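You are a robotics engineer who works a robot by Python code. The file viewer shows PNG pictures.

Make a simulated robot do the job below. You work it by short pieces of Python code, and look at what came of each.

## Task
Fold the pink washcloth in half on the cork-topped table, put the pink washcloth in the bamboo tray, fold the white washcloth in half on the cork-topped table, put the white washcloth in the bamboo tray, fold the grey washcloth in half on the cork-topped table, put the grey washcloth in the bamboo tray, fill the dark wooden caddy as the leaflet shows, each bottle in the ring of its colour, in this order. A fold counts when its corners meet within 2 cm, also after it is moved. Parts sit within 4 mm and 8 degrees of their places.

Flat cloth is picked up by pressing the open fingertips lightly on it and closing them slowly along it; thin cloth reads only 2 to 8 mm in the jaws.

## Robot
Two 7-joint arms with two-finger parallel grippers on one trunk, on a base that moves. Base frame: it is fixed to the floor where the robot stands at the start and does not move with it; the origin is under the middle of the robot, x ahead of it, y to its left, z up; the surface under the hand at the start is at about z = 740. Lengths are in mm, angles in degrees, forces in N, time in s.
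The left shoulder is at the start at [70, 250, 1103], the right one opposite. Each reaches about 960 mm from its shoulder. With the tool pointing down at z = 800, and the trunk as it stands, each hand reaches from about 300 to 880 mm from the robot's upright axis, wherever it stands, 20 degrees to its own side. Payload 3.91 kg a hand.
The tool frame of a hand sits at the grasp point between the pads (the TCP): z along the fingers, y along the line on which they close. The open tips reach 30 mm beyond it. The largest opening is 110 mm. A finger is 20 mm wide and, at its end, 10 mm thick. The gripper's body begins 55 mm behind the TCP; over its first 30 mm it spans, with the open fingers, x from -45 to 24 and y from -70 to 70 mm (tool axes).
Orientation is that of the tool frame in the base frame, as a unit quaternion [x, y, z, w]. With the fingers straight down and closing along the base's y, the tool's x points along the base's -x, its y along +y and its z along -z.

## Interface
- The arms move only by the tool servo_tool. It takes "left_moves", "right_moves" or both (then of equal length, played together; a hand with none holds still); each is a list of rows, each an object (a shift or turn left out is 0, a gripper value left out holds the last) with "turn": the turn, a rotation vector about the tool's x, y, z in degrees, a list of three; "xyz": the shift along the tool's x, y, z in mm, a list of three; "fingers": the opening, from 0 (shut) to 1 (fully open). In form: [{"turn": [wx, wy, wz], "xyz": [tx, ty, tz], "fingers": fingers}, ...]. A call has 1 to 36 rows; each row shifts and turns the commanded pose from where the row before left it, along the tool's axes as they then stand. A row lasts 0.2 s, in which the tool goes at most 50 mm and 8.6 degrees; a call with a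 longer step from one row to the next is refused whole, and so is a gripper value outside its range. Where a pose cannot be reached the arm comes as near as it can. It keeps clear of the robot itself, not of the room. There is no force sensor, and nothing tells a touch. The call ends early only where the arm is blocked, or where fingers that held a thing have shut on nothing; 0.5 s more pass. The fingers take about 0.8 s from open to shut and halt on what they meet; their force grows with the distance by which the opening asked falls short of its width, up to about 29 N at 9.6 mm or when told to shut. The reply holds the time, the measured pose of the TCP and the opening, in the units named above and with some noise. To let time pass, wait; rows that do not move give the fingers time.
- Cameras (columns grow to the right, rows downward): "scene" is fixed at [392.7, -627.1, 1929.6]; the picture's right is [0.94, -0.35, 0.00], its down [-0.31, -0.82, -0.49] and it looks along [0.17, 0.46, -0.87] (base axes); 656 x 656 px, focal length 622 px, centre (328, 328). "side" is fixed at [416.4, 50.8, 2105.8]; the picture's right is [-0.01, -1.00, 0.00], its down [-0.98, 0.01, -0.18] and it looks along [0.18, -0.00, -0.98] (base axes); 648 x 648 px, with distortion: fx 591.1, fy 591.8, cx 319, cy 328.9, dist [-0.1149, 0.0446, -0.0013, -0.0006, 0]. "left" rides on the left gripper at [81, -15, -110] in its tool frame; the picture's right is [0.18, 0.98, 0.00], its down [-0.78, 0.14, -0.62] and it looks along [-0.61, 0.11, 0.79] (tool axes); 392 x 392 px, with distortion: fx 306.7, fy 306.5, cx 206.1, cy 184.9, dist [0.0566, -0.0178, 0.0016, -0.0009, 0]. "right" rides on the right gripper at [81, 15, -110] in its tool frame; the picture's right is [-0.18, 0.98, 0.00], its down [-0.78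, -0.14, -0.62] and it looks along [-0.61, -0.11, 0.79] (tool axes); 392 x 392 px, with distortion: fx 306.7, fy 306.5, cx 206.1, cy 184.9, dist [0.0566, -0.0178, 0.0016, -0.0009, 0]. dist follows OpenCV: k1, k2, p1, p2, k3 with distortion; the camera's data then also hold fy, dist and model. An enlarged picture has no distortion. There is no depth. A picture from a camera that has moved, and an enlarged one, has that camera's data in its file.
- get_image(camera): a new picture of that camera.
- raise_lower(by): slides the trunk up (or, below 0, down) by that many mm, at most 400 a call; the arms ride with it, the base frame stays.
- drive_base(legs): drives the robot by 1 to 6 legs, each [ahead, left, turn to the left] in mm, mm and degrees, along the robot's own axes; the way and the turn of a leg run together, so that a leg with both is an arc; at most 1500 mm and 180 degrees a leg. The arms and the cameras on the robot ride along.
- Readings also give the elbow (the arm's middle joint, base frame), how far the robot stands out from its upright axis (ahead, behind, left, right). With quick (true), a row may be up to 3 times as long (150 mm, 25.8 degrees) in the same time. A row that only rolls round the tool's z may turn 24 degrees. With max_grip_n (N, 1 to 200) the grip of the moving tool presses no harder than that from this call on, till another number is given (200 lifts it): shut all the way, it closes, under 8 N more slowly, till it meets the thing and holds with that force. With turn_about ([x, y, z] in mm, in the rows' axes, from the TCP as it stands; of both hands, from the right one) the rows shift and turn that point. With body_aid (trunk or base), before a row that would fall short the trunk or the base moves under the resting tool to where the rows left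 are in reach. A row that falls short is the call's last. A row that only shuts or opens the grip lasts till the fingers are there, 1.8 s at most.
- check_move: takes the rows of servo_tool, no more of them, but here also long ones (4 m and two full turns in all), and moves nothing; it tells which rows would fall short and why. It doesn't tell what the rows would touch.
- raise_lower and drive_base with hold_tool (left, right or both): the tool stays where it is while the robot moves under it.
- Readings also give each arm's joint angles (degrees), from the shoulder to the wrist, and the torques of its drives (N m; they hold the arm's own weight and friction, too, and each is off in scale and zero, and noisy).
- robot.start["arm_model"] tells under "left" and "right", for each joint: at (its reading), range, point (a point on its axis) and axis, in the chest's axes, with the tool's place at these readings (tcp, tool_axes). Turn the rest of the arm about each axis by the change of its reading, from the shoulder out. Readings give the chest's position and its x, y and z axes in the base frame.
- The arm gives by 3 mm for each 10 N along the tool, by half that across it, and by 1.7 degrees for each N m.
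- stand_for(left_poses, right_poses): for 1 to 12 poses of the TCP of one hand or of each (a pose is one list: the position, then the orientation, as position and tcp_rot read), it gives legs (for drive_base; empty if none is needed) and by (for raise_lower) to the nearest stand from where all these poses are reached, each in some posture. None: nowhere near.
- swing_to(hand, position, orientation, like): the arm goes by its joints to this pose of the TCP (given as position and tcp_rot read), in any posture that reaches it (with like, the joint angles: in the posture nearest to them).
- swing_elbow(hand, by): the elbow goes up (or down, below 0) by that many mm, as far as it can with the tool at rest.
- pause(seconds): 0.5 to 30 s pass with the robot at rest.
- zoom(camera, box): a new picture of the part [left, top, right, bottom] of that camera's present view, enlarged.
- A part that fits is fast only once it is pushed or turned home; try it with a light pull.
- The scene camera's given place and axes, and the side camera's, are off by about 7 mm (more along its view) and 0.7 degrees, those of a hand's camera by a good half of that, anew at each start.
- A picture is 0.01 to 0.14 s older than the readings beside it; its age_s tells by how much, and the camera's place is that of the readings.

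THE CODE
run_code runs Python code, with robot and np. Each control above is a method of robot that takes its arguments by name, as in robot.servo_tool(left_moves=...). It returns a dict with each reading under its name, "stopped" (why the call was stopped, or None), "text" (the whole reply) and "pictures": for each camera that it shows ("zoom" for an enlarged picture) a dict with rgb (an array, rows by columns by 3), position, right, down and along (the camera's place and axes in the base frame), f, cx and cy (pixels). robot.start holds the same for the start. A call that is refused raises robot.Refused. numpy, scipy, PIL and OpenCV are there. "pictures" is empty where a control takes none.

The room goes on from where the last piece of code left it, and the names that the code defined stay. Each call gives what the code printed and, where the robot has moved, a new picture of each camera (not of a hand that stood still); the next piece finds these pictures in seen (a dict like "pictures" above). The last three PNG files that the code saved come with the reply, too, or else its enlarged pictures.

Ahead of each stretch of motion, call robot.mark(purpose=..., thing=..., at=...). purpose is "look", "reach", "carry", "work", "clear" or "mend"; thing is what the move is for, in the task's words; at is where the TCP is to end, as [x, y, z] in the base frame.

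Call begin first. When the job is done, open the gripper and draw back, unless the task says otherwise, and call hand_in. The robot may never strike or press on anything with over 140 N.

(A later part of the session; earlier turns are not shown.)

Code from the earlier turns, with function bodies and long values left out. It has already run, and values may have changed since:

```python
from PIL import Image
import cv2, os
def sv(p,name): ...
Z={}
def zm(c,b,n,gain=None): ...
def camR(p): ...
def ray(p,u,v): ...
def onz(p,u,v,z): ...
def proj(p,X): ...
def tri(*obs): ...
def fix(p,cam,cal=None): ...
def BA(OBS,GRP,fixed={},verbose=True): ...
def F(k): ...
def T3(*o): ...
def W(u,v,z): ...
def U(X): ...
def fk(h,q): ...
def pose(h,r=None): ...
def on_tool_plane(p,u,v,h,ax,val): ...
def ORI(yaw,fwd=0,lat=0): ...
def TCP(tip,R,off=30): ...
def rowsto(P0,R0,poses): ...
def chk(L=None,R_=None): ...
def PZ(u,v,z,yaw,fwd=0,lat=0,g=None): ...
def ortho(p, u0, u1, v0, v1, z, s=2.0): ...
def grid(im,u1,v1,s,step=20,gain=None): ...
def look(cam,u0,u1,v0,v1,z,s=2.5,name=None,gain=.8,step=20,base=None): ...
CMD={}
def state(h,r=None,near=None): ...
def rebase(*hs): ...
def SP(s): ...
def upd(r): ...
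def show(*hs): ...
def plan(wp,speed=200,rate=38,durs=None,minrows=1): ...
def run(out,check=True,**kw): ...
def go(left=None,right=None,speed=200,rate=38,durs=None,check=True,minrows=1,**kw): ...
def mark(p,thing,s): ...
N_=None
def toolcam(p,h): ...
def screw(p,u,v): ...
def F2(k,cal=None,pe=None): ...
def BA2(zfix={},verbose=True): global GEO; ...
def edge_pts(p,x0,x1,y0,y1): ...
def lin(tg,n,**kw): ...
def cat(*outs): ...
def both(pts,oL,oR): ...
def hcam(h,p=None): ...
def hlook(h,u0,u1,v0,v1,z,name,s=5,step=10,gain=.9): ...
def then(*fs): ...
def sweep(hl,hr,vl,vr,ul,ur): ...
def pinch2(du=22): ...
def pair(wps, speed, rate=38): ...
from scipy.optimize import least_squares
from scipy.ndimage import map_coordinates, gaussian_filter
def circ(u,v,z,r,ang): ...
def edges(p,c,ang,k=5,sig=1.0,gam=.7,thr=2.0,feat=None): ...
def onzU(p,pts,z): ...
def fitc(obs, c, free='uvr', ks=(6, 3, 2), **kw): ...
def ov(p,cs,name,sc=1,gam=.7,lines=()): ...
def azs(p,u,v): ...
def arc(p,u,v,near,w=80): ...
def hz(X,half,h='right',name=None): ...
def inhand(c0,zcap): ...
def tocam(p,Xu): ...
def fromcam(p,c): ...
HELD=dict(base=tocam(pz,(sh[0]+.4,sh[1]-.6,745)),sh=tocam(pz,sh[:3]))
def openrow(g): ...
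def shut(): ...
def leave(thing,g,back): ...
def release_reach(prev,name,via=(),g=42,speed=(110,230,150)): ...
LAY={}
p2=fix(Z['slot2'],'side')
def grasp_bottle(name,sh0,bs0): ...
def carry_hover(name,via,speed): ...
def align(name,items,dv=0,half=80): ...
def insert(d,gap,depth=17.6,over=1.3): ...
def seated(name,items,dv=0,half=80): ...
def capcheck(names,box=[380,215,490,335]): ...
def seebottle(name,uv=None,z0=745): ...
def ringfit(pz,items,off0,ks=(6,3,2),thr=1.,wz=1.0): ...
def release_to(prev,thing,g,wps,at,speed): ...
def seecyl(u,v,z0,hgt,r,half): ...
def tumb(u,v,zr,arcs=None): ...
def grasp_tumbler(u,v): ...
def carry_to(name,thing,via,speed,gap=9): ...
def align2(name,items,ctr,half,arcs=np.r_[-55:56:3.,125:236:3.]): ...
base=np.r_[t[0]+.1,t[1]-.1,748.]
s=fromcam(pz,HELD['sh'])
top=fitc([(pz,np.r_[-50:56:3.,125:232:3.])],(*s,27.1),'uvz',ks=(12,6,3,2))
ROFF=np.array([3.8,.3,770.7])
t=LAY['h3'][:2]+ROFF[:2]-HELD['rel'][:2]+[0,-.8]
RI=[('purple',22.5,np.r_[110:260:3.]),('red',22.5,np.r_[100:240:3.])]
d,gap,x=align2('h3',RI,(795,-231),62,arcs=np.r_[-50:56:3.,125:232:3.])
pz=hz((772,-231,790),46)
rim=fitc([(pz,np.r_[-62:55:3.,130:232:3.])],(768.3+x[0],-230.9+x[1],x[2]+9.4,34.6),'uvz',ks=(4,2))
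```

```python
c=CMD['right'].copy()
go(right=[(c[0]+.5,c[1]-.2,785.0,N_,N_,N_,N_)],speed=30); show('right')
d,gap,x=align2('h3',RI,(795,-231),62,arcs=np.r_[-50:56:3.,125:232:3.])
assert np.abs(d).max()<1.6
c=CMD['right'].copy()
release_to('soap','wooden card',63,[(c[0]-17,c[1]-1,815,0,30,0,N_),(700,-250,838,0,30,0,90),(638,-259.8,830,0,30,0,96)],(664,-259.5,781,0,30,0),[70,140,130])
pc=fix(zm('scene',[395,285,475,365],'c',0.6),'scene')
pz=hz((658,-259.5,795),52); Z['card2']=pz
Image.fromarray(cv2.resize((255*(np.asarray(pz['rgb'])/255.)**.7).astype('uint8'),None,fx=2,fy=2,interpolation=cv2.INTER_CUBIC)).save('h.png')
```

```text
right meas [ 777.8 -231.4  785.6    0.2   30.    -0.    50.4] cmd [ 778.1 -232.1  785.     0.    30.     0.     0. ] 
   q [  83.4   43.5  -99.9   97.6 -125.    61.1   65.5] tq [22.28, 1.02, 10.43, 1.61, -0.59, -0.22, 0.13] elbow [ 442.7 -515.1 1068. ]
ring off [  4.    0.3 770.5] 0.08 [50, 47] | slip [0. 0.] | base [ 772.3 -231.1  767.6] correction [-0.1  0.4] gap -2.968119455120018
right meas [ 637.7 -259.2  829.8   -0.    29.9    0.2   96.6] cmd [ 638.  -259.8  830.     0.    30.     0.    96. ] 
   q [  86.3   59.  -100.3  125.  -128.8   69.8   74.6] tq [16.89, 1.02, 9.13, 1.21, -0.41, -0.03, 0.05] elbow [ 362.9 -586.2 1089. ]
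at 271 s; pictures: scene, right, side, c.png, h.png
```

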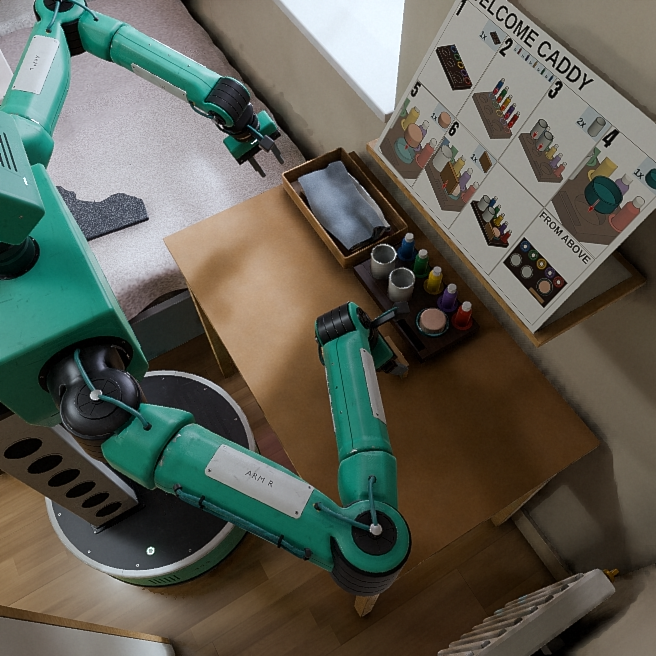

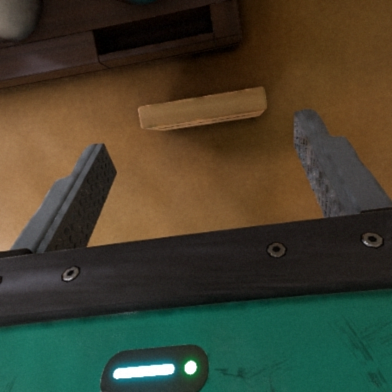

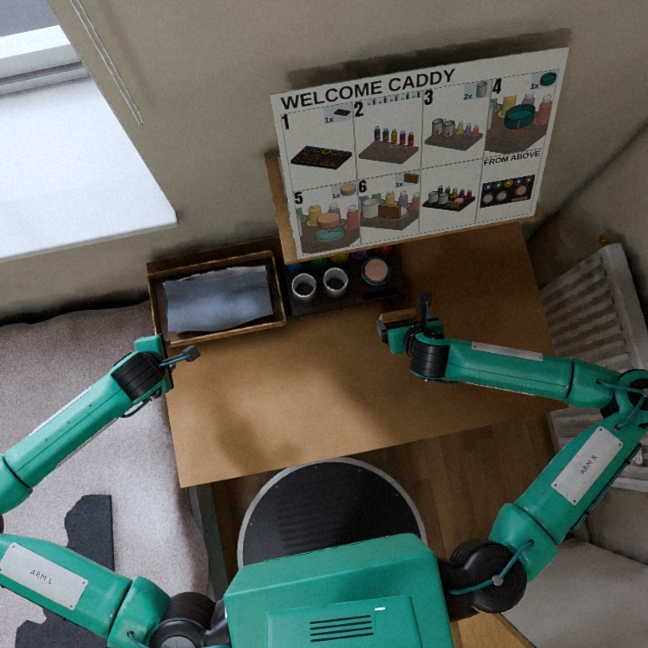

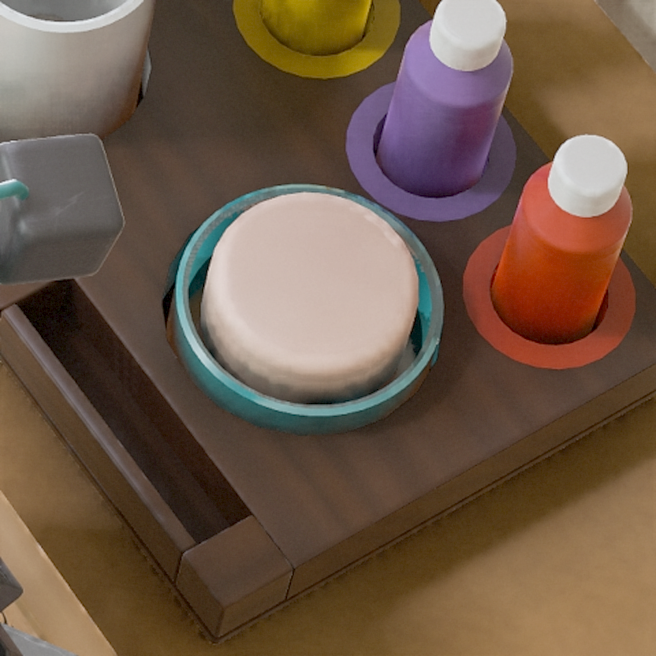

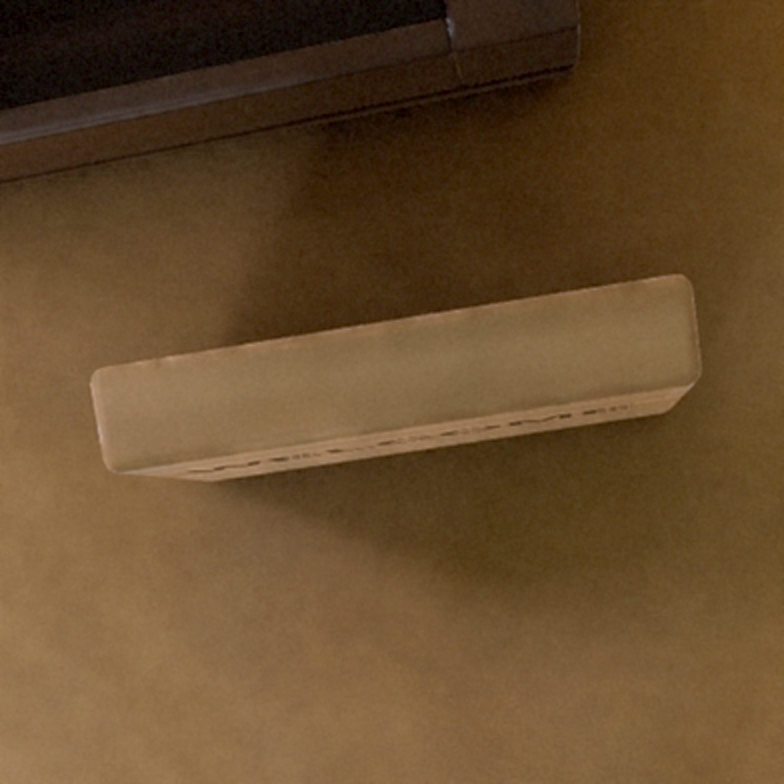

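```python
c=LAY['h3']
print('dish',fitc([(pc,np.r_[-60:20:3.,90:150:3.])],(c[0],c[1],773.3,34.6),'uv',ks=(4,2)))
print('soap',fitc([(pc,arc(pc,c[0],c[1],False,85))],(c[0],c[1],777.8,27.1),'uv',ks=(6,3,2)))
def eline(p,A,B,k=5,n=24,sig=1.,gam=.7,thr=1.):
    im=gaussian_filter(255*(np.asarray(p['rgb'])/255.)**gam,(sig,sig,0)); A=np.array(A,float);B=np.array(B,float)
    P=proj(p,[W(*(A+(B-A)*t)) for t in np.linspace(0,1,n)]); T=P[-1]-P[0]; T/=np.linalg.norm(T); nn=np.array([T[1],-T[0]])
    s=np.arange(-k,k+.01,.25); out=[]; H,Wd=im.shape[:2]
    for q in P:
        pts=q+s[:,None]*nn
        if pts.min()<1 or pts[:,0].max()>Wd-2 or pts[:,1].max()>H-2: continue
        val=np.array([map_coordinates(im[...,j],[pts[:,1],pts[:,0]],order=3,prefilter=False) for j in range(3)])
        g=np.linalg.norm(np.gradient(val,.25,axis=1),axis=0); i=g.argmax()
        if g[i]>thr and 0<i<len(s)-1: out.append(pts[i])
    return onzU(p,out,A[2]) if out else np.zeros((0,3))
def lineU(p,u,v0,v1,z,vc,**kw):   # edge along v: u at vc, yaw
    E=eline(p,(u,v0,z),(u,v1,z),**kw)
    s=least_squares(lambda x:E[:,0]-x[0]-x[1]*(E[:,1]-vc),[np.median(E[:,0]),0],loss='cauchy',f_scale=.15)
    return round(s.x[0],2),round(-np.degrees(np.arctan(s.x[1])),2),len(E),round(float(np.median(abs(s.fun))),2)
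def lineV(p,v,u0,u1,z,**kw):
    E=eline(p,(u0,v,z),(u1,v,z),n=10,**kw); return round(float(np.median(E[:,1])),2),len(E)
pz=Z['card2']; print('cam',U(pz['position']))
for z in (797,799):
    print(z,'corners',[U(onz(pz,x/2,y/2,z))[:2] for x,y in[(89,369),(692,272),(703,382),(106,473)]])
    print(' far',lineU(pz,665,-225,-294,z,-259.5,k=7),'left',lineV(pz,-219.7,653,662,z,k=7),'right',lineV(pz,-299.5,654,662,z,k=7))
print('near bottom',lineU(pz,651.5,-226,-292,747,-259.5,k=5))
# the same edges in the side camera, which saw card and slot together
print('side card far',lineU(p2,660.5,-226,-293,794,-259.5),'near bottom',lineU(p2,647.5,-226,-293,742,-259.5),lineV(p2,-219.8,650,658,794),lineV(p2,-299.7,650,658,794))
print('side slot far',lineU(p2,722.7,-195,-268,764,-231.7),'near',lineU(p2,705.8,-195,-268,764,-231.7),lineV(p2,-190.3,708,720,764),lineV(p2,-273.3,708,720,764))
print('scene slot far',lineU(pc,722.7,-195,-268,764,-231.7,thr=.5),'near',lineU(pc,705.6,-195,-268,764,-231.7,thr=.5),lineV(pc,-190.3,708,720,764,thr=.5),lineV(pc,-273.3,708,720,764,thr=.5))
```

```text
dish (array([ 768.3, -232.3,  773.3,   34.6]), 0.04, 47)
soap (array([ 770.1, -230.9,  777.8,   27.1]), 0.13, 43)
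cam [ 637.1 -278.9  992.4]
797 corners [array([ 666.9, -219.8]), array([ 665.8, -299.8]), array([ 652.1, -299.5]), array([ 653.1, -219.6])]
 far (np.float64(666.53), np.float64(-0.66), 18, 0.02) left (-219.42, 10) right (-299.56, 10)
799 corners [array([ 666.6, -220.4]), array([ 665.5, -299.6]), array([ 651.9, -299.3]), array([ 652.9, -220.2])]
 far (np.float64(666.24), np.float64(-0.65), 24, 0.02) left (-220.04, 10) right (-299.38, 10)
near bottom (np.float64(652.64), np.float64(-0.68), 23, 0.02)
numpy/_core/fromnumeric.py:3860: RuntimeWarning: Mean of empty slice.
  return _methods._mean(a, axis=axis, dtype=dtype,
numpy/_core/_methods.py:144: RuntimeWarning: invalid value encountered in scalar divide
  ret = ret.dtype.type(ret / rcount)
side card far (np.float64(661.6), np.float64(-0.9), 16, 0.02) near bottom (np.float64(647.52), np.float64(-0.89), 24, 0.02) (nan, 0) (-299.47, 10)
side slot far (np.float64(723.22), np.float64(0.16), 24, 0.03) near (np.float64(706.06), np.float64(0.14), 24, 0.04) (-189.86, 10) (-273.47, 10)
scene slot far (np.float64(723.14), np.float64(0.1), 24, 0.03) near (np.float64(705.9), np.float64(0.11), 24, 0.03) (-189.51, 10) (-273.1, 10)
at 271 s; pictures: none, as the robot has not moved
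```

```python
mark('reach','wooden card',(665.5,-259.6,778,-.7,30,0))
run(then(lambda:plan({'right':[(665.6,-260.3,777.5,-.7,30,0,N_)]},speed=85),shut),max_grip_n=14)
show('right')
pz=hz((659.5,-259.5,797),52); Z['card3']=pz; print('cam',U(pz['position']))
z=798
f_=lineU(pz,666.4,-226,-293,z,-259.5,k=6); n_=lineU(pz,652.6,-226,-293,z,-259.5,k=6); print('far',f_,'near',n_)
ov(pz,[],'h',2,gam=.7,lines=[((f_[0],-219.6,z),(f_[0],-299.6,z)),((n_[0],-219.6,z),(n_[0],-299.6,z)),((f_[0],-219.6,z),(n_[0],-219.6,z)),((f_[0],-299.6,z),(n_[0],-299.6,z))])
```

```text
right meas [ 664.4 -259.6  777.8   -0.6   29.9    0.3   79.4] cmd [ 665.6 -260.3  777.5   -0.7   30.     0.     0. ] 
   q [  82.5   55.7 -103.1  118.  -133.1   64.2   75.5] tq [17.92, 2.05, 10.05, 2.78, -0.37, -0.24, 0.04] elbow [ 379.6 -573.1 1069.9]
cam [ 663.9 -280.1  940.4]
far (np.float64(666.12), np.float64(-0.73), 24, 0.02) near (np.float64(651.95), np.float64(-0.91), 24, 0.05)
at 274 s; pictures: scene, right, side, h.png
```

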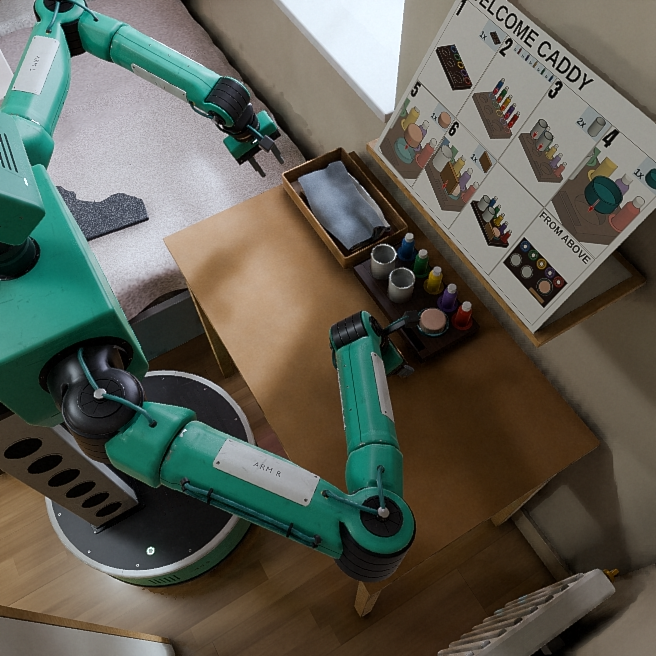

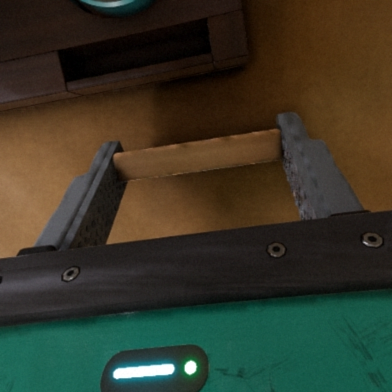

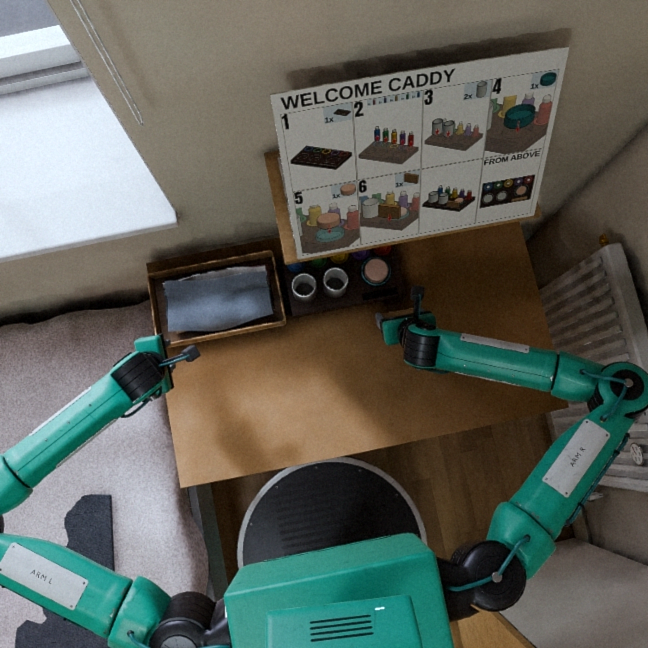

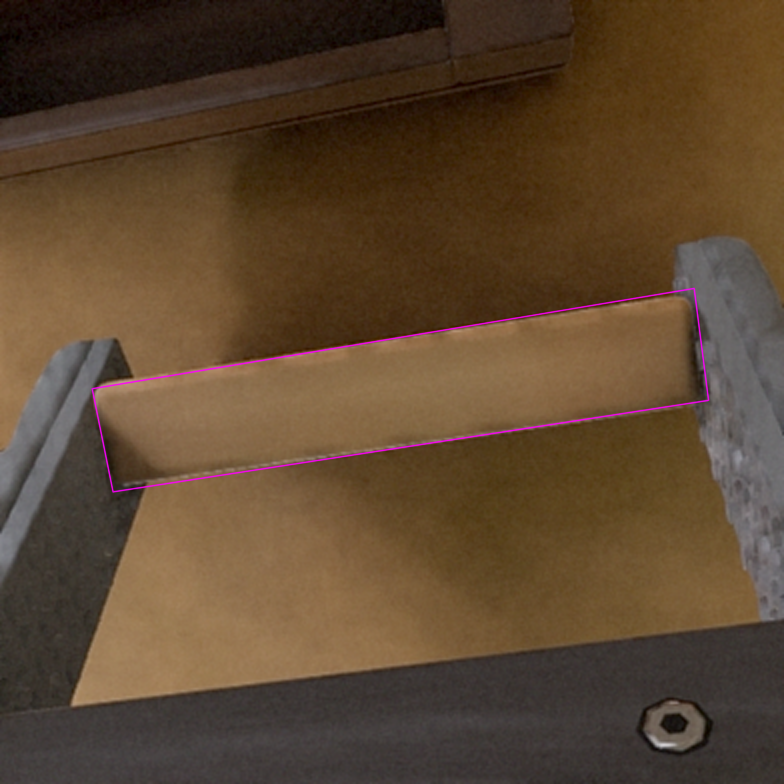

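```python
HELD.update(top=tocam(pz,(659.05,-259.45,798)),base=tocam(pz,(659.3,-259.8,745.5)),e0=tocam(pz,(666.12+.73*np.pi/180*30,-229.5,798)),e1=tocam(pz,(666.12-.73*np.pi/180*30,-289.5,798)))
ps=hz((718,-231,770),55); zc=770.3
sf=lineU(ps,727.1,-196,-268,zc,-231.3,k=6,thr=.5,gam=.5); sn=lineU(ps,709.9,-196,-268,zc,-231.3,k=5,thr=.5,gam=.5)
sl=lineV(ps,-189.7,713,724,zc,k=6,thr=.5,gam=.5); sr=lineV(ps,-273.2,713,724,zc,k=6,thr=.5,gam=.5); print(sf,sn,sl,sr)
su=(sf[0]+sn[0])/2; sv=(sl[0]+sr[0])/2; syaw=(sf[1]+sn[1])/2
assert abs(su-718.5)<1.5 and abs(sv+231.3)<1.5 and abs(syaw-.3)<.6
c=CMD['right'].copy(); m=state('right')
tu=c[0]+(su-659.3)-.4; tv=c[1]+(sv+259.8); ty=c[3]+(syaw+.8); zh=c[2]+(zc+8-745.5)
print(su,sv,syaw,'->',tu,tv,ty,zh)
mark('carry','wooden card',(tu,tv,zh-23,ty,30,0))
go(right=[(c[0]+5,c[1]+2,805,N_,N_,N_,N_),(695,-243,817,ty,N_,N_,N_),(tu,tv,zh,ty,N_,N_,N_)],speed=[80,90,80]); show('right')
pz=hz((722,-231,800),62); print('cam',U(pz['position']))
tp=fromcam(pz,HELD['top']); b=fromcam(pz,HELD['base']); print('top',tp,'base',b)
print('card far now',lineU(pz,tp[0]+7.07,tp[1]+32,tp[1]-32,tp[2],tp[1],k=4),'pred',tp[0]+7.07)
ov(pz,[],'h',2,gam=.6,lines=[((sf[0],sl[0],zc),(sf[0],sr[0],zc)),((sn[0],sl[0],zc),(sn[0],sr[0],zc))])
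zm('side',[350,270,425,335],'c',0.6)
```

```text
(np.float64(727.25), np.float64(0.43), 24, 0.02) (np.float64(710.14), np.float64(0.32), 24, 0.03) (-189.89, 10) (-272.6, 10)
718.6949999999999 -231.245 0.375 -> 724.595 -231.745 0.4750000000000001 810.3
right meas [ 724.8 -230.9  811.1    0.2   29.9   -0.1   79.4] cmd [ 724.6 -231.7  810.3    0.5   30.     0.     0. ] 
   q [  86.1   48.1 -100.8  108.8 -126.1   65.6   70.7] tq [19.82, 1.12, 10.17, 1.5, -0.56, -0.22, 0.23] elbow [ 421.7 -538.4 1084.1]
cam [ 724.3 -249.6  973.7]
top [ 719.3 -230.8  831. ] base [ 719.6 -231.8  778.5]
card far now (np.float64(726.48), np.float64(-0.17), 24, 0.05) pred 726.4073158006717
at 275 s; pictures: scene, right, side, h.png, c.png
```

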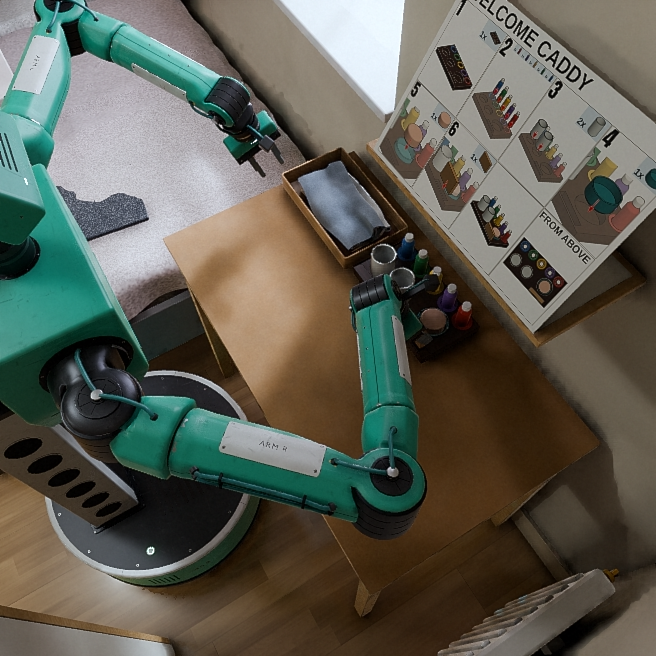

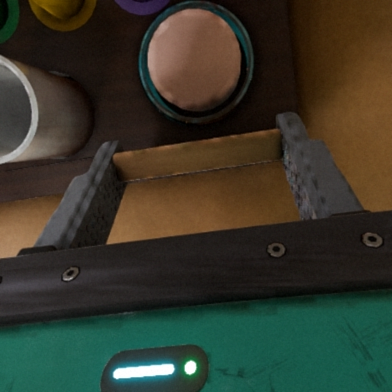

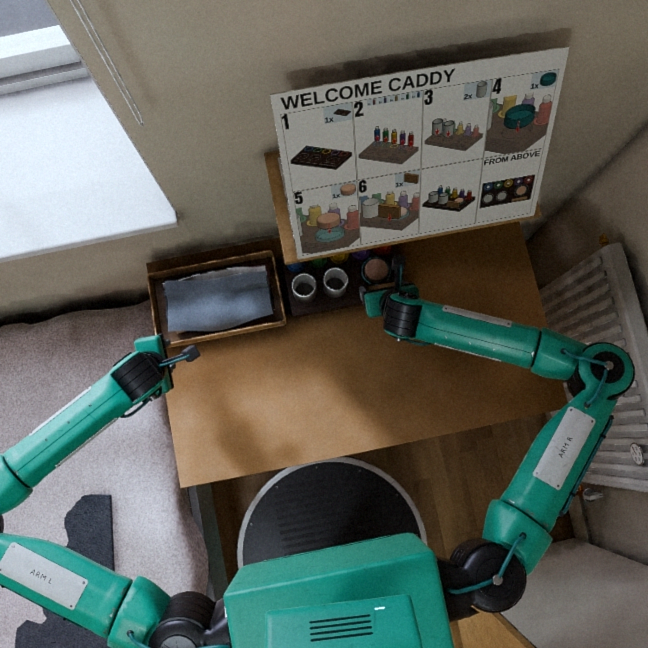

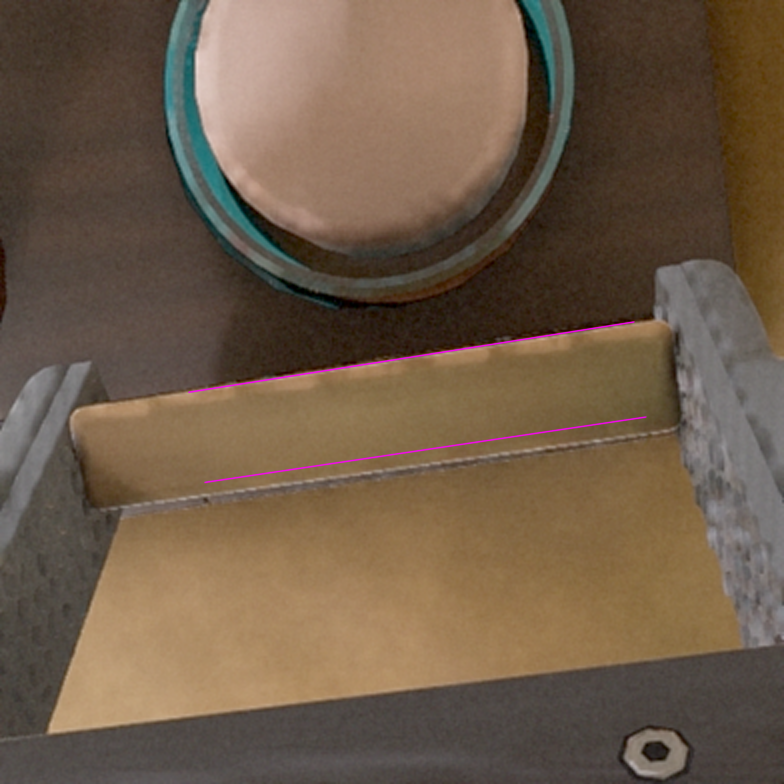

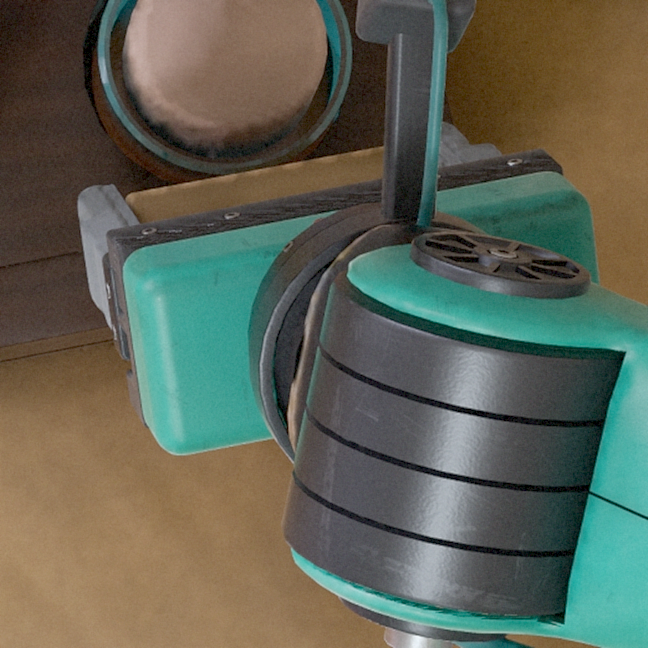

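```python
print('front edge before',lineU(ps,704.8,-170,-285,zc-1,-231,k=4,thr=.5,gam=.5),'now',lineU(pz,704.8,-185,-272,zc-1,-231,k=4,thr=.5,gam=.5))
print('right edge before',lineV(ps,-291,712,735,zc,k=6,thr=.5,gam=.5),'now',lineV(pz,-291,745,780,zc,k=6,thr=.5,gam=.5))
pr=hz((790,-205,771),75)
x,e,n=ringfit(pr,[('purple',22.5,np.r_[120:250:3.]),('yellow',22.5,np.r_[130:280:3.])],ROFF,wz=2); print('rings',x,e,n,'-> slot',np.array([714.55,-231.3])+x[:2],'base',fromcam(pr,HELD['base']))
pd_=hz((772,-231,780),44)
rim=fitc([(pd_,np.r_[-110:125:3.])],(772.3,-232,780.2,34.6),'uvz',ks=(6,3,2)); print('dish',rim)
sp_=fitc([(pd_,np.r_[-80:130:3.])],(774,-230.5,783.5,27.1),'uvz',ks=(8,4,2)); print('soap',sp_)
print('hole',LAY['h3'][:2]+x[:2])
ov(pd_,[rim[0],sp_[0]],'h',2,gam=.7)
```

```text
front edge before (np.float64(705.59), np.float64(-0.0), 22, 0.07) now (np.float64(705.83), np.float64(0.09), 21, 0.12)
right edge before (nan, 0) now (-291.17, 9)
rings [  4.4   0.1 770.6] 0.09 [33, 40] -> slot [ 718.9 -231.2] base [ 719.6 -231.8  778.5]
dish (array([ 772.6, -232.4,  780.4,   34.6]), 0.0, 74)
soap (array([ 773. , -232.3,  787.5,   27.1]), 0.05, 69)
hole [ 772.6 -230.9]
at 275 s; pictures: h.png
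```

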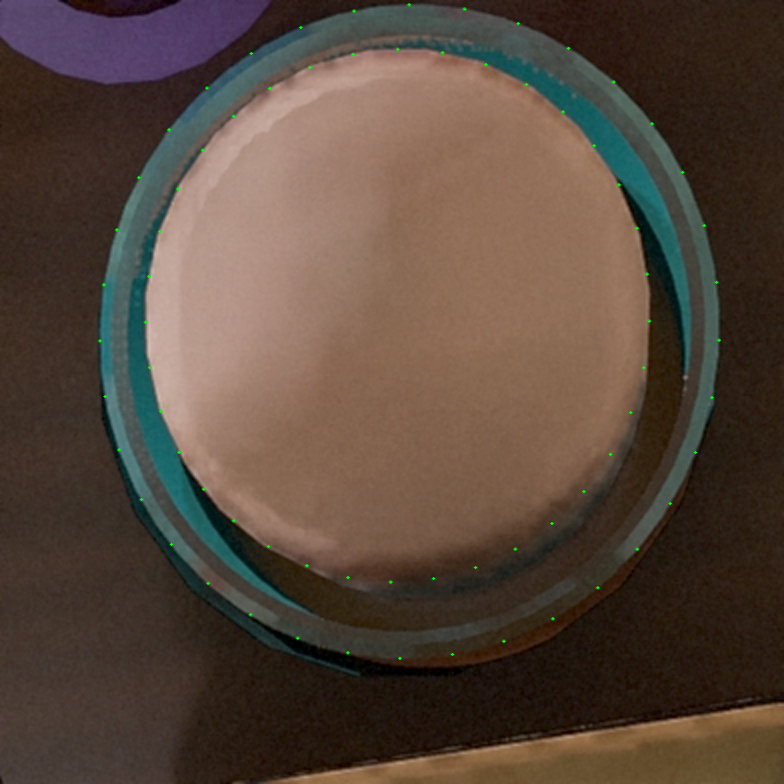

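```python
c=CMD['right'].copy()
go(right=[(c[0]-.6,c[1]+.4,c[2]-5,c[3]+.3,N_,N_,N_),(c[0]-.6,c[1]+.4,785.0,N_,N_,N_,N_)],speed=[30,35]); show('right')
pz=hz((722,-231,800),60); tp=fromcam(pz,HELD['top']); b=fromcam(pz,HELD['base']); print('top',tp,'base',b)
print('card far now',lineU(pz,tp[0]+7.07,tp[1]+32,tp[1]-32,tp[2],tp[1],k=4),'pred',tp[0]+7.07)
pr=hz((790,-205,771),70)
x,e,n=ringfit(pr,[('purple',22.5,np.r_[120:250:3.]),('yellow',22.5,np.r_[130:280:3.])],ROFF,wz=2); print('rings',x,e,n,'-> slot',np.array([714.55,-231.3])+x[:2])
ov(pz,[],'h',2,gam=.6)
```

```text
right meas [ 724.2 -230.7  786.9    0.6   29.9    0.1   79.4] cmd [ 724.  -231.3  785.     0.8   30.     0.     0. ] 
   q [  83.6   47.8 -101.3  107.9 -128.6   63.8   71.1] tq [18.67, 1.64, 9.08, 1.53, -0.22, -0.36, 0.18] elbow [ 422.1 -537.5 1071.1]
top [ 718.4 -230.7  806.7] base [ 718.7 -231.6  754.2]
card far now (np.float64(725.56), np.float64(0.29), 24, 0.03) pred 725.4316598283513
rings [  3.6  -0.5 770.7] 0.03 [0, 29] -> slot [ 718.1 -231.8]
at 277 s; pictures: scene, right, side, h.png
```

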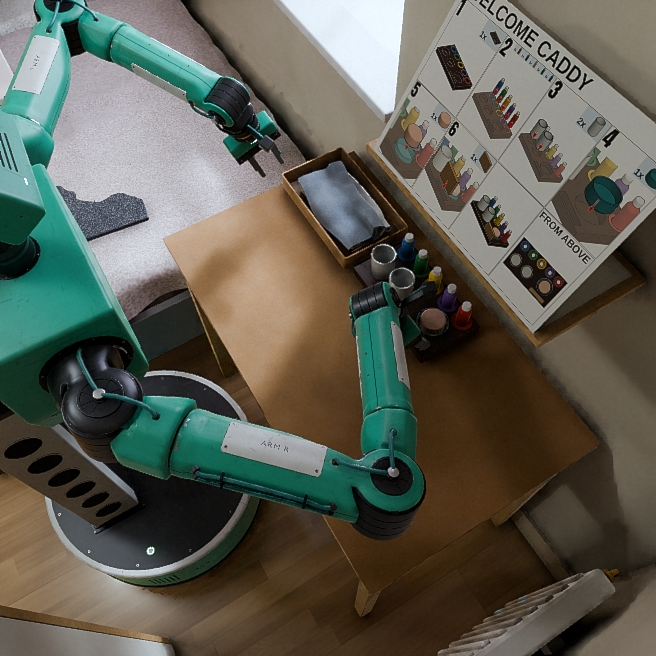

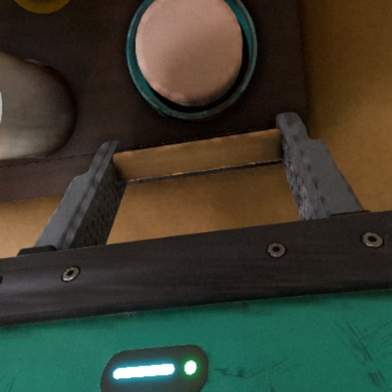

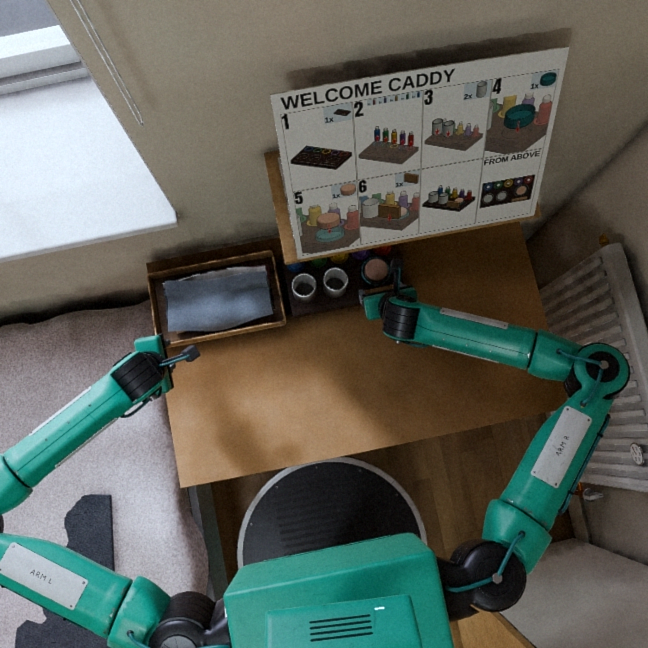

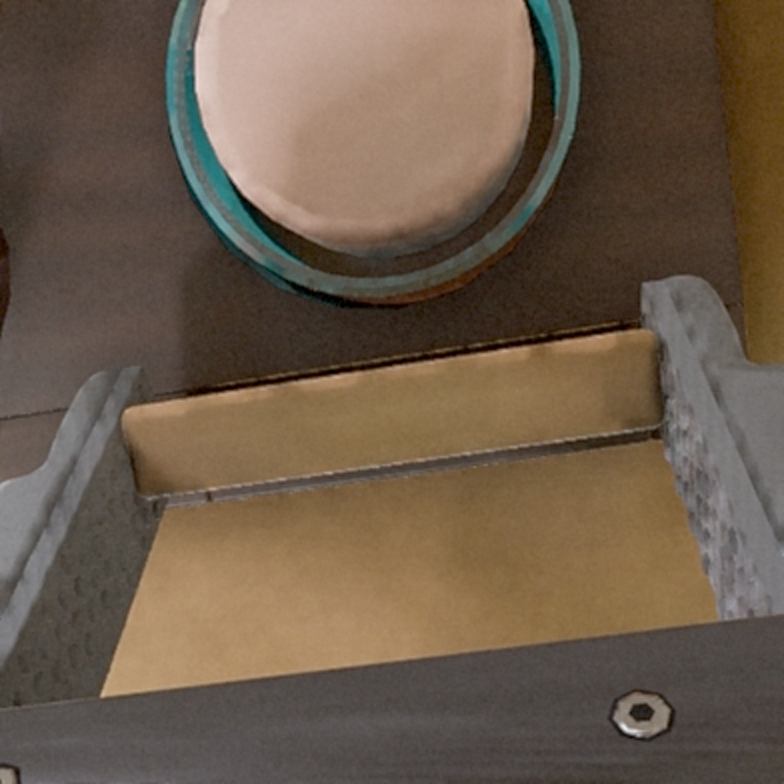

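```python
c=CMD['right'].copy()
mark('clear','wooden card',(570,-265,890,0,22,0))
run(openrow(92))
go(right=[(c[0]-22,c[1],828,0,30,0,N_),(570,-265,890,0,22,0,110)],left=[(635,255,864,N_,N_,N_,50),(560,262,890,N_,14,N_,110)],speed=[90,150],max_grip_n=200)
show()
zm('scene',[345,220,495,370],'fin',0.6)
p,im=look('side',660,890,-30,320,770,3,'s0',1.0)
zm('scene',[335,215,395,275],'c',0.6)
```

```text
left meas [560.2 262.5 889.3 -90.9  13.9  -4.2 109.9] cmd [560.  262.  890.  -90.9  14.   -4.  110. ] 
   q [ 104.3   64.9 -107.1  130.1  -99.3   73.4  -24.6] tq [15.67, -3.9, 6.16, 0.39, -0.12, -0.49, 0.21] elbow [ 327.4  600.9 1148.2]
right meas [ 569.1 -264.4  890.3    0.1   22.2   -0.   108.3] cmd [ 570. -265.  890.    0.   22.    0.  110.] 
   q [  94.7   63.7  -97.6  133.6 -112.2   78.7   72.3] tq [14.59, -0.98, 8.7, 0.44, -0.25, -0.04, 0.06] elbow [ 334.9 -603.2 1121.2]
at 279 s; pictures: scene, right, left, side, fin.png, s0.png, c.png
```

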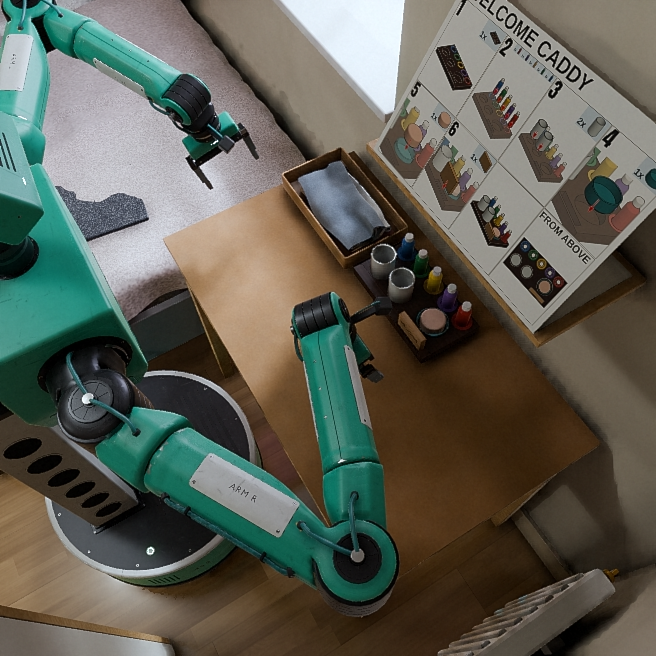

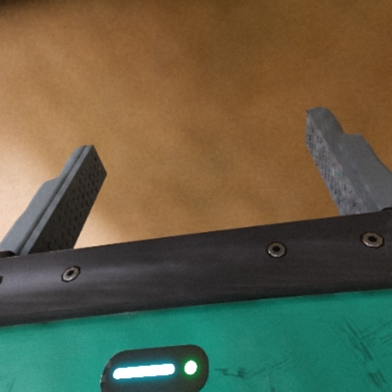

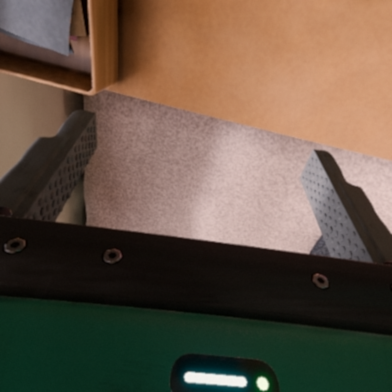

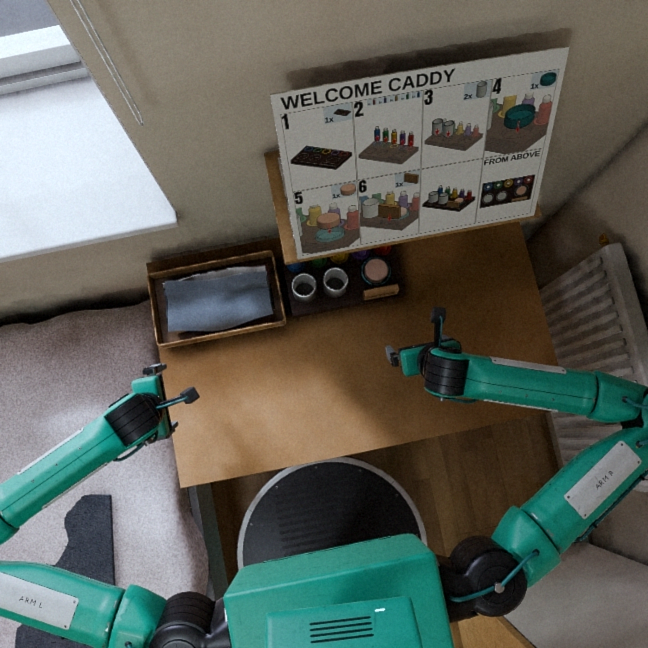

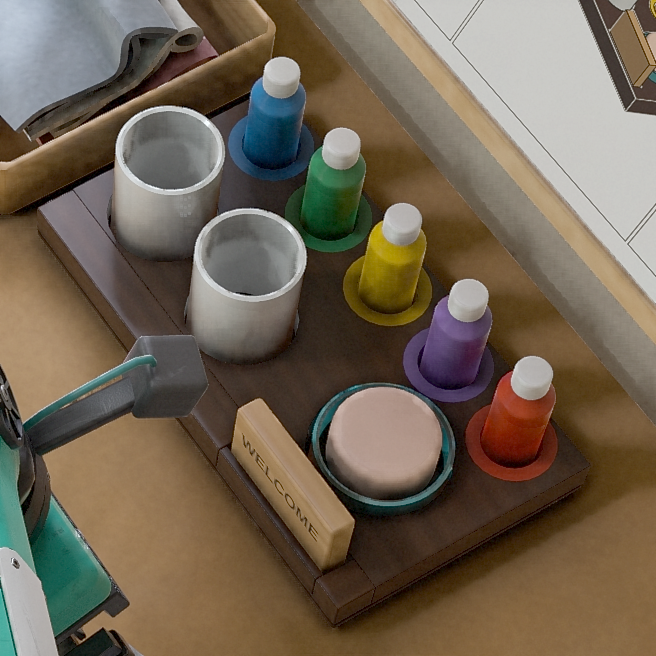

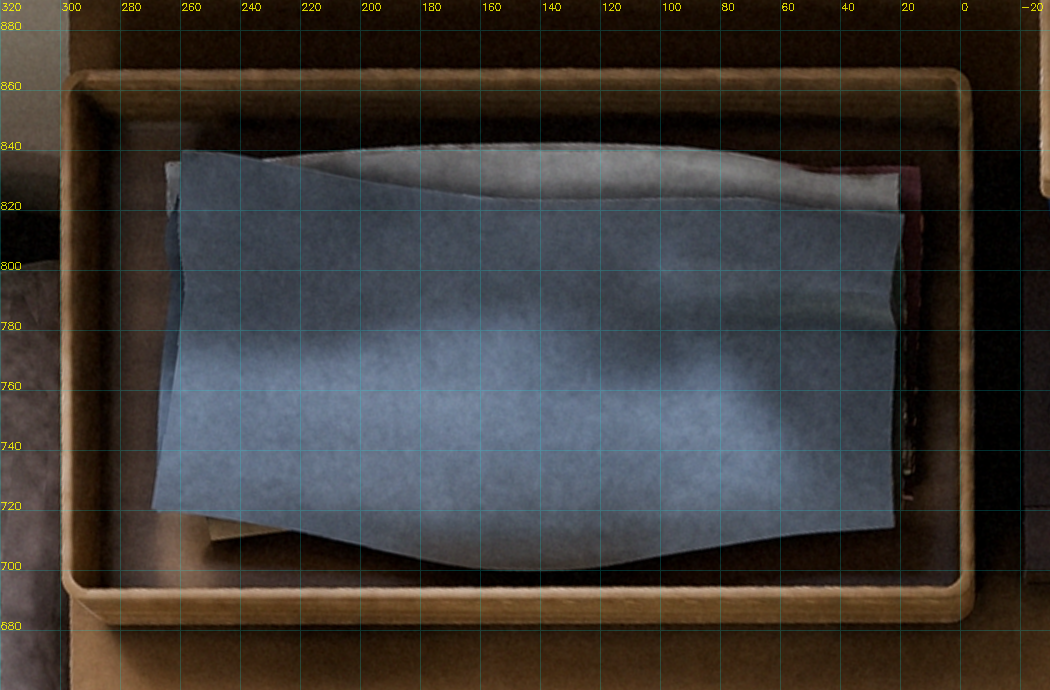

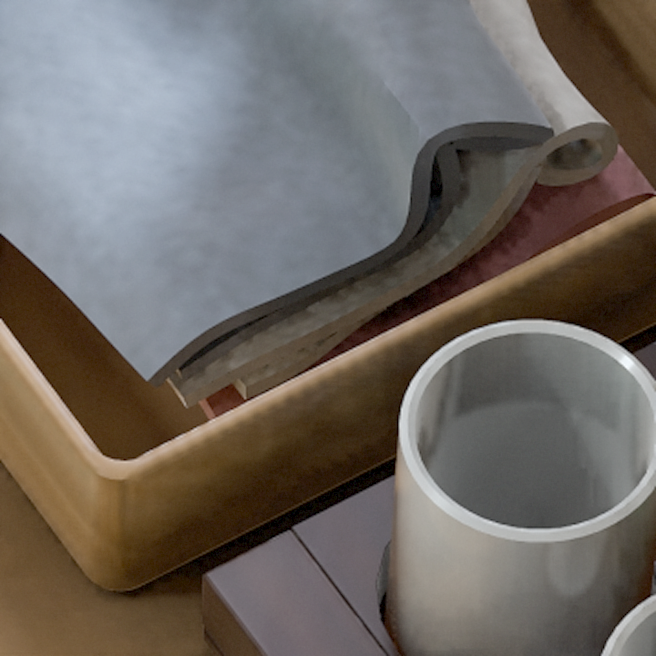

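```python
pf=fix(Z['fin'],'scene')
for n,z,r in [('blue',827,9.07),('green',827,9.07),('yellow',827,9.07),('purple',827,9.07),('red',827,9.07),('h1',820.4,27.1),('h2',820.4,27.1)]:
    c=LAY[n]; print(n,'off',fitc([(pf,arc(pf,c[0],c[1],False,85))],(c[0],c[1],z,r),'uv',ks=(4,2))[0][:2]-c[:2])
c=LAY['h3']; print('dish off',fitc([(pf,np.r_[-60:20:3.,90:150:3.])],(c[0],c[1]-1,773.3,34.6),'uv',ks=(3,2))[0][:2]-c[:2])
print('red ring now',fitc([(pf,arc(pf,826,-260,True,110))],(826.7,-259.8,764,22.5),'uv',thr=.7,gam=.5,ks=(4,2))[0])
p5=fix(zm('side',[350,245,415,310],'a',0.6),'side')
print('card far top edge',lineU(p5,722.3,-198,-265,802,-231.5,k=10),'(on the table it read 661.6 for a centre of 654.5)')
print('ends',lineV(p5,-191.5,710,719,802,k=10),lineV(p5,-271.5,710,719,802,k=10))
sb=fix(robot.get_image(camera='side')['pictures']['side'],'side')
q=proj(sb,W(722,22,765)); zm('side',[int(q[0]-18),int(q[1]-18),int(q[0]+18),int(q[1]+18)],'b',0.5)
zm('left',[35,0,105,70],'c',0.6)
```

```text
blue off [-0.   0.5]
green off [0.4 0.7]
yellow off [-0.5  0.2]
purple off [ 0.8 -0.1]
red off [0.6 1.2]
h1 off [0.7 0.6]
h2 off [-0.2  0.2]
dish off [ 0.1 -1.1]
red ring now [ 826.7 -259.8  764.    22.5]
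card far top edge (np.float64(720.58), np.float64(0.05), 24, 0.02) (on the table it read 661.6 for a centre of 654.5)
ends (-191.38, 9) (-271.21, 10)
at 279 s; pictures: a.png, b.png, c.png
```

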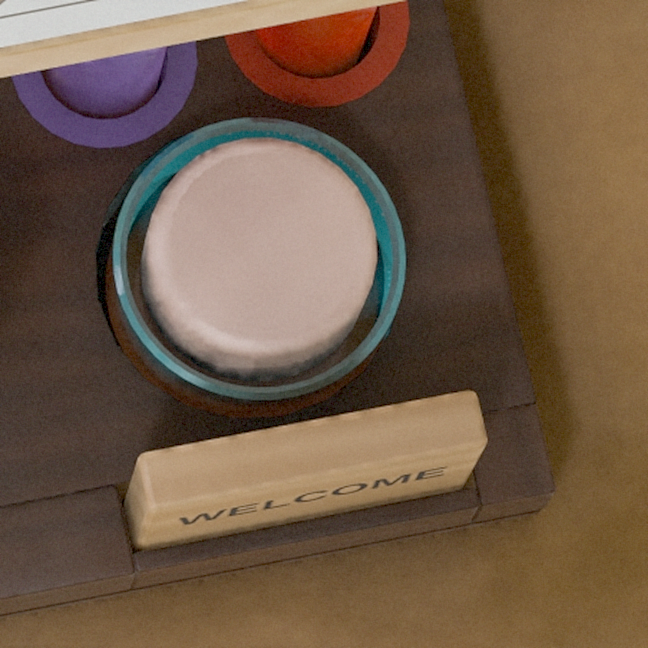

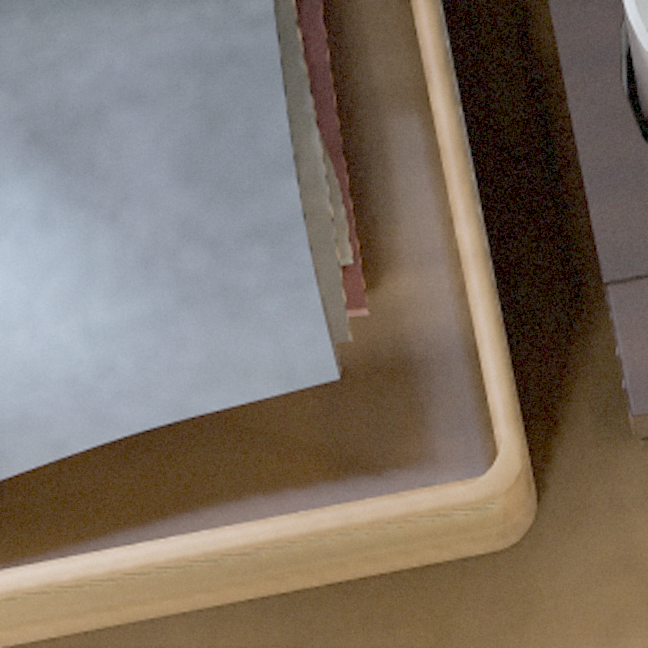

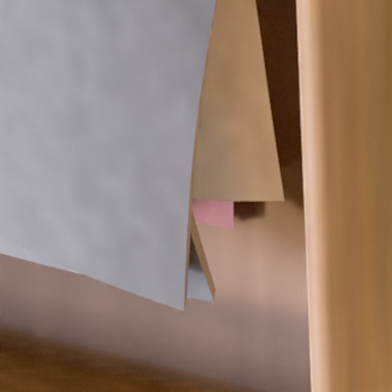

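Request:
hand_in()

```text
Handed in.
```

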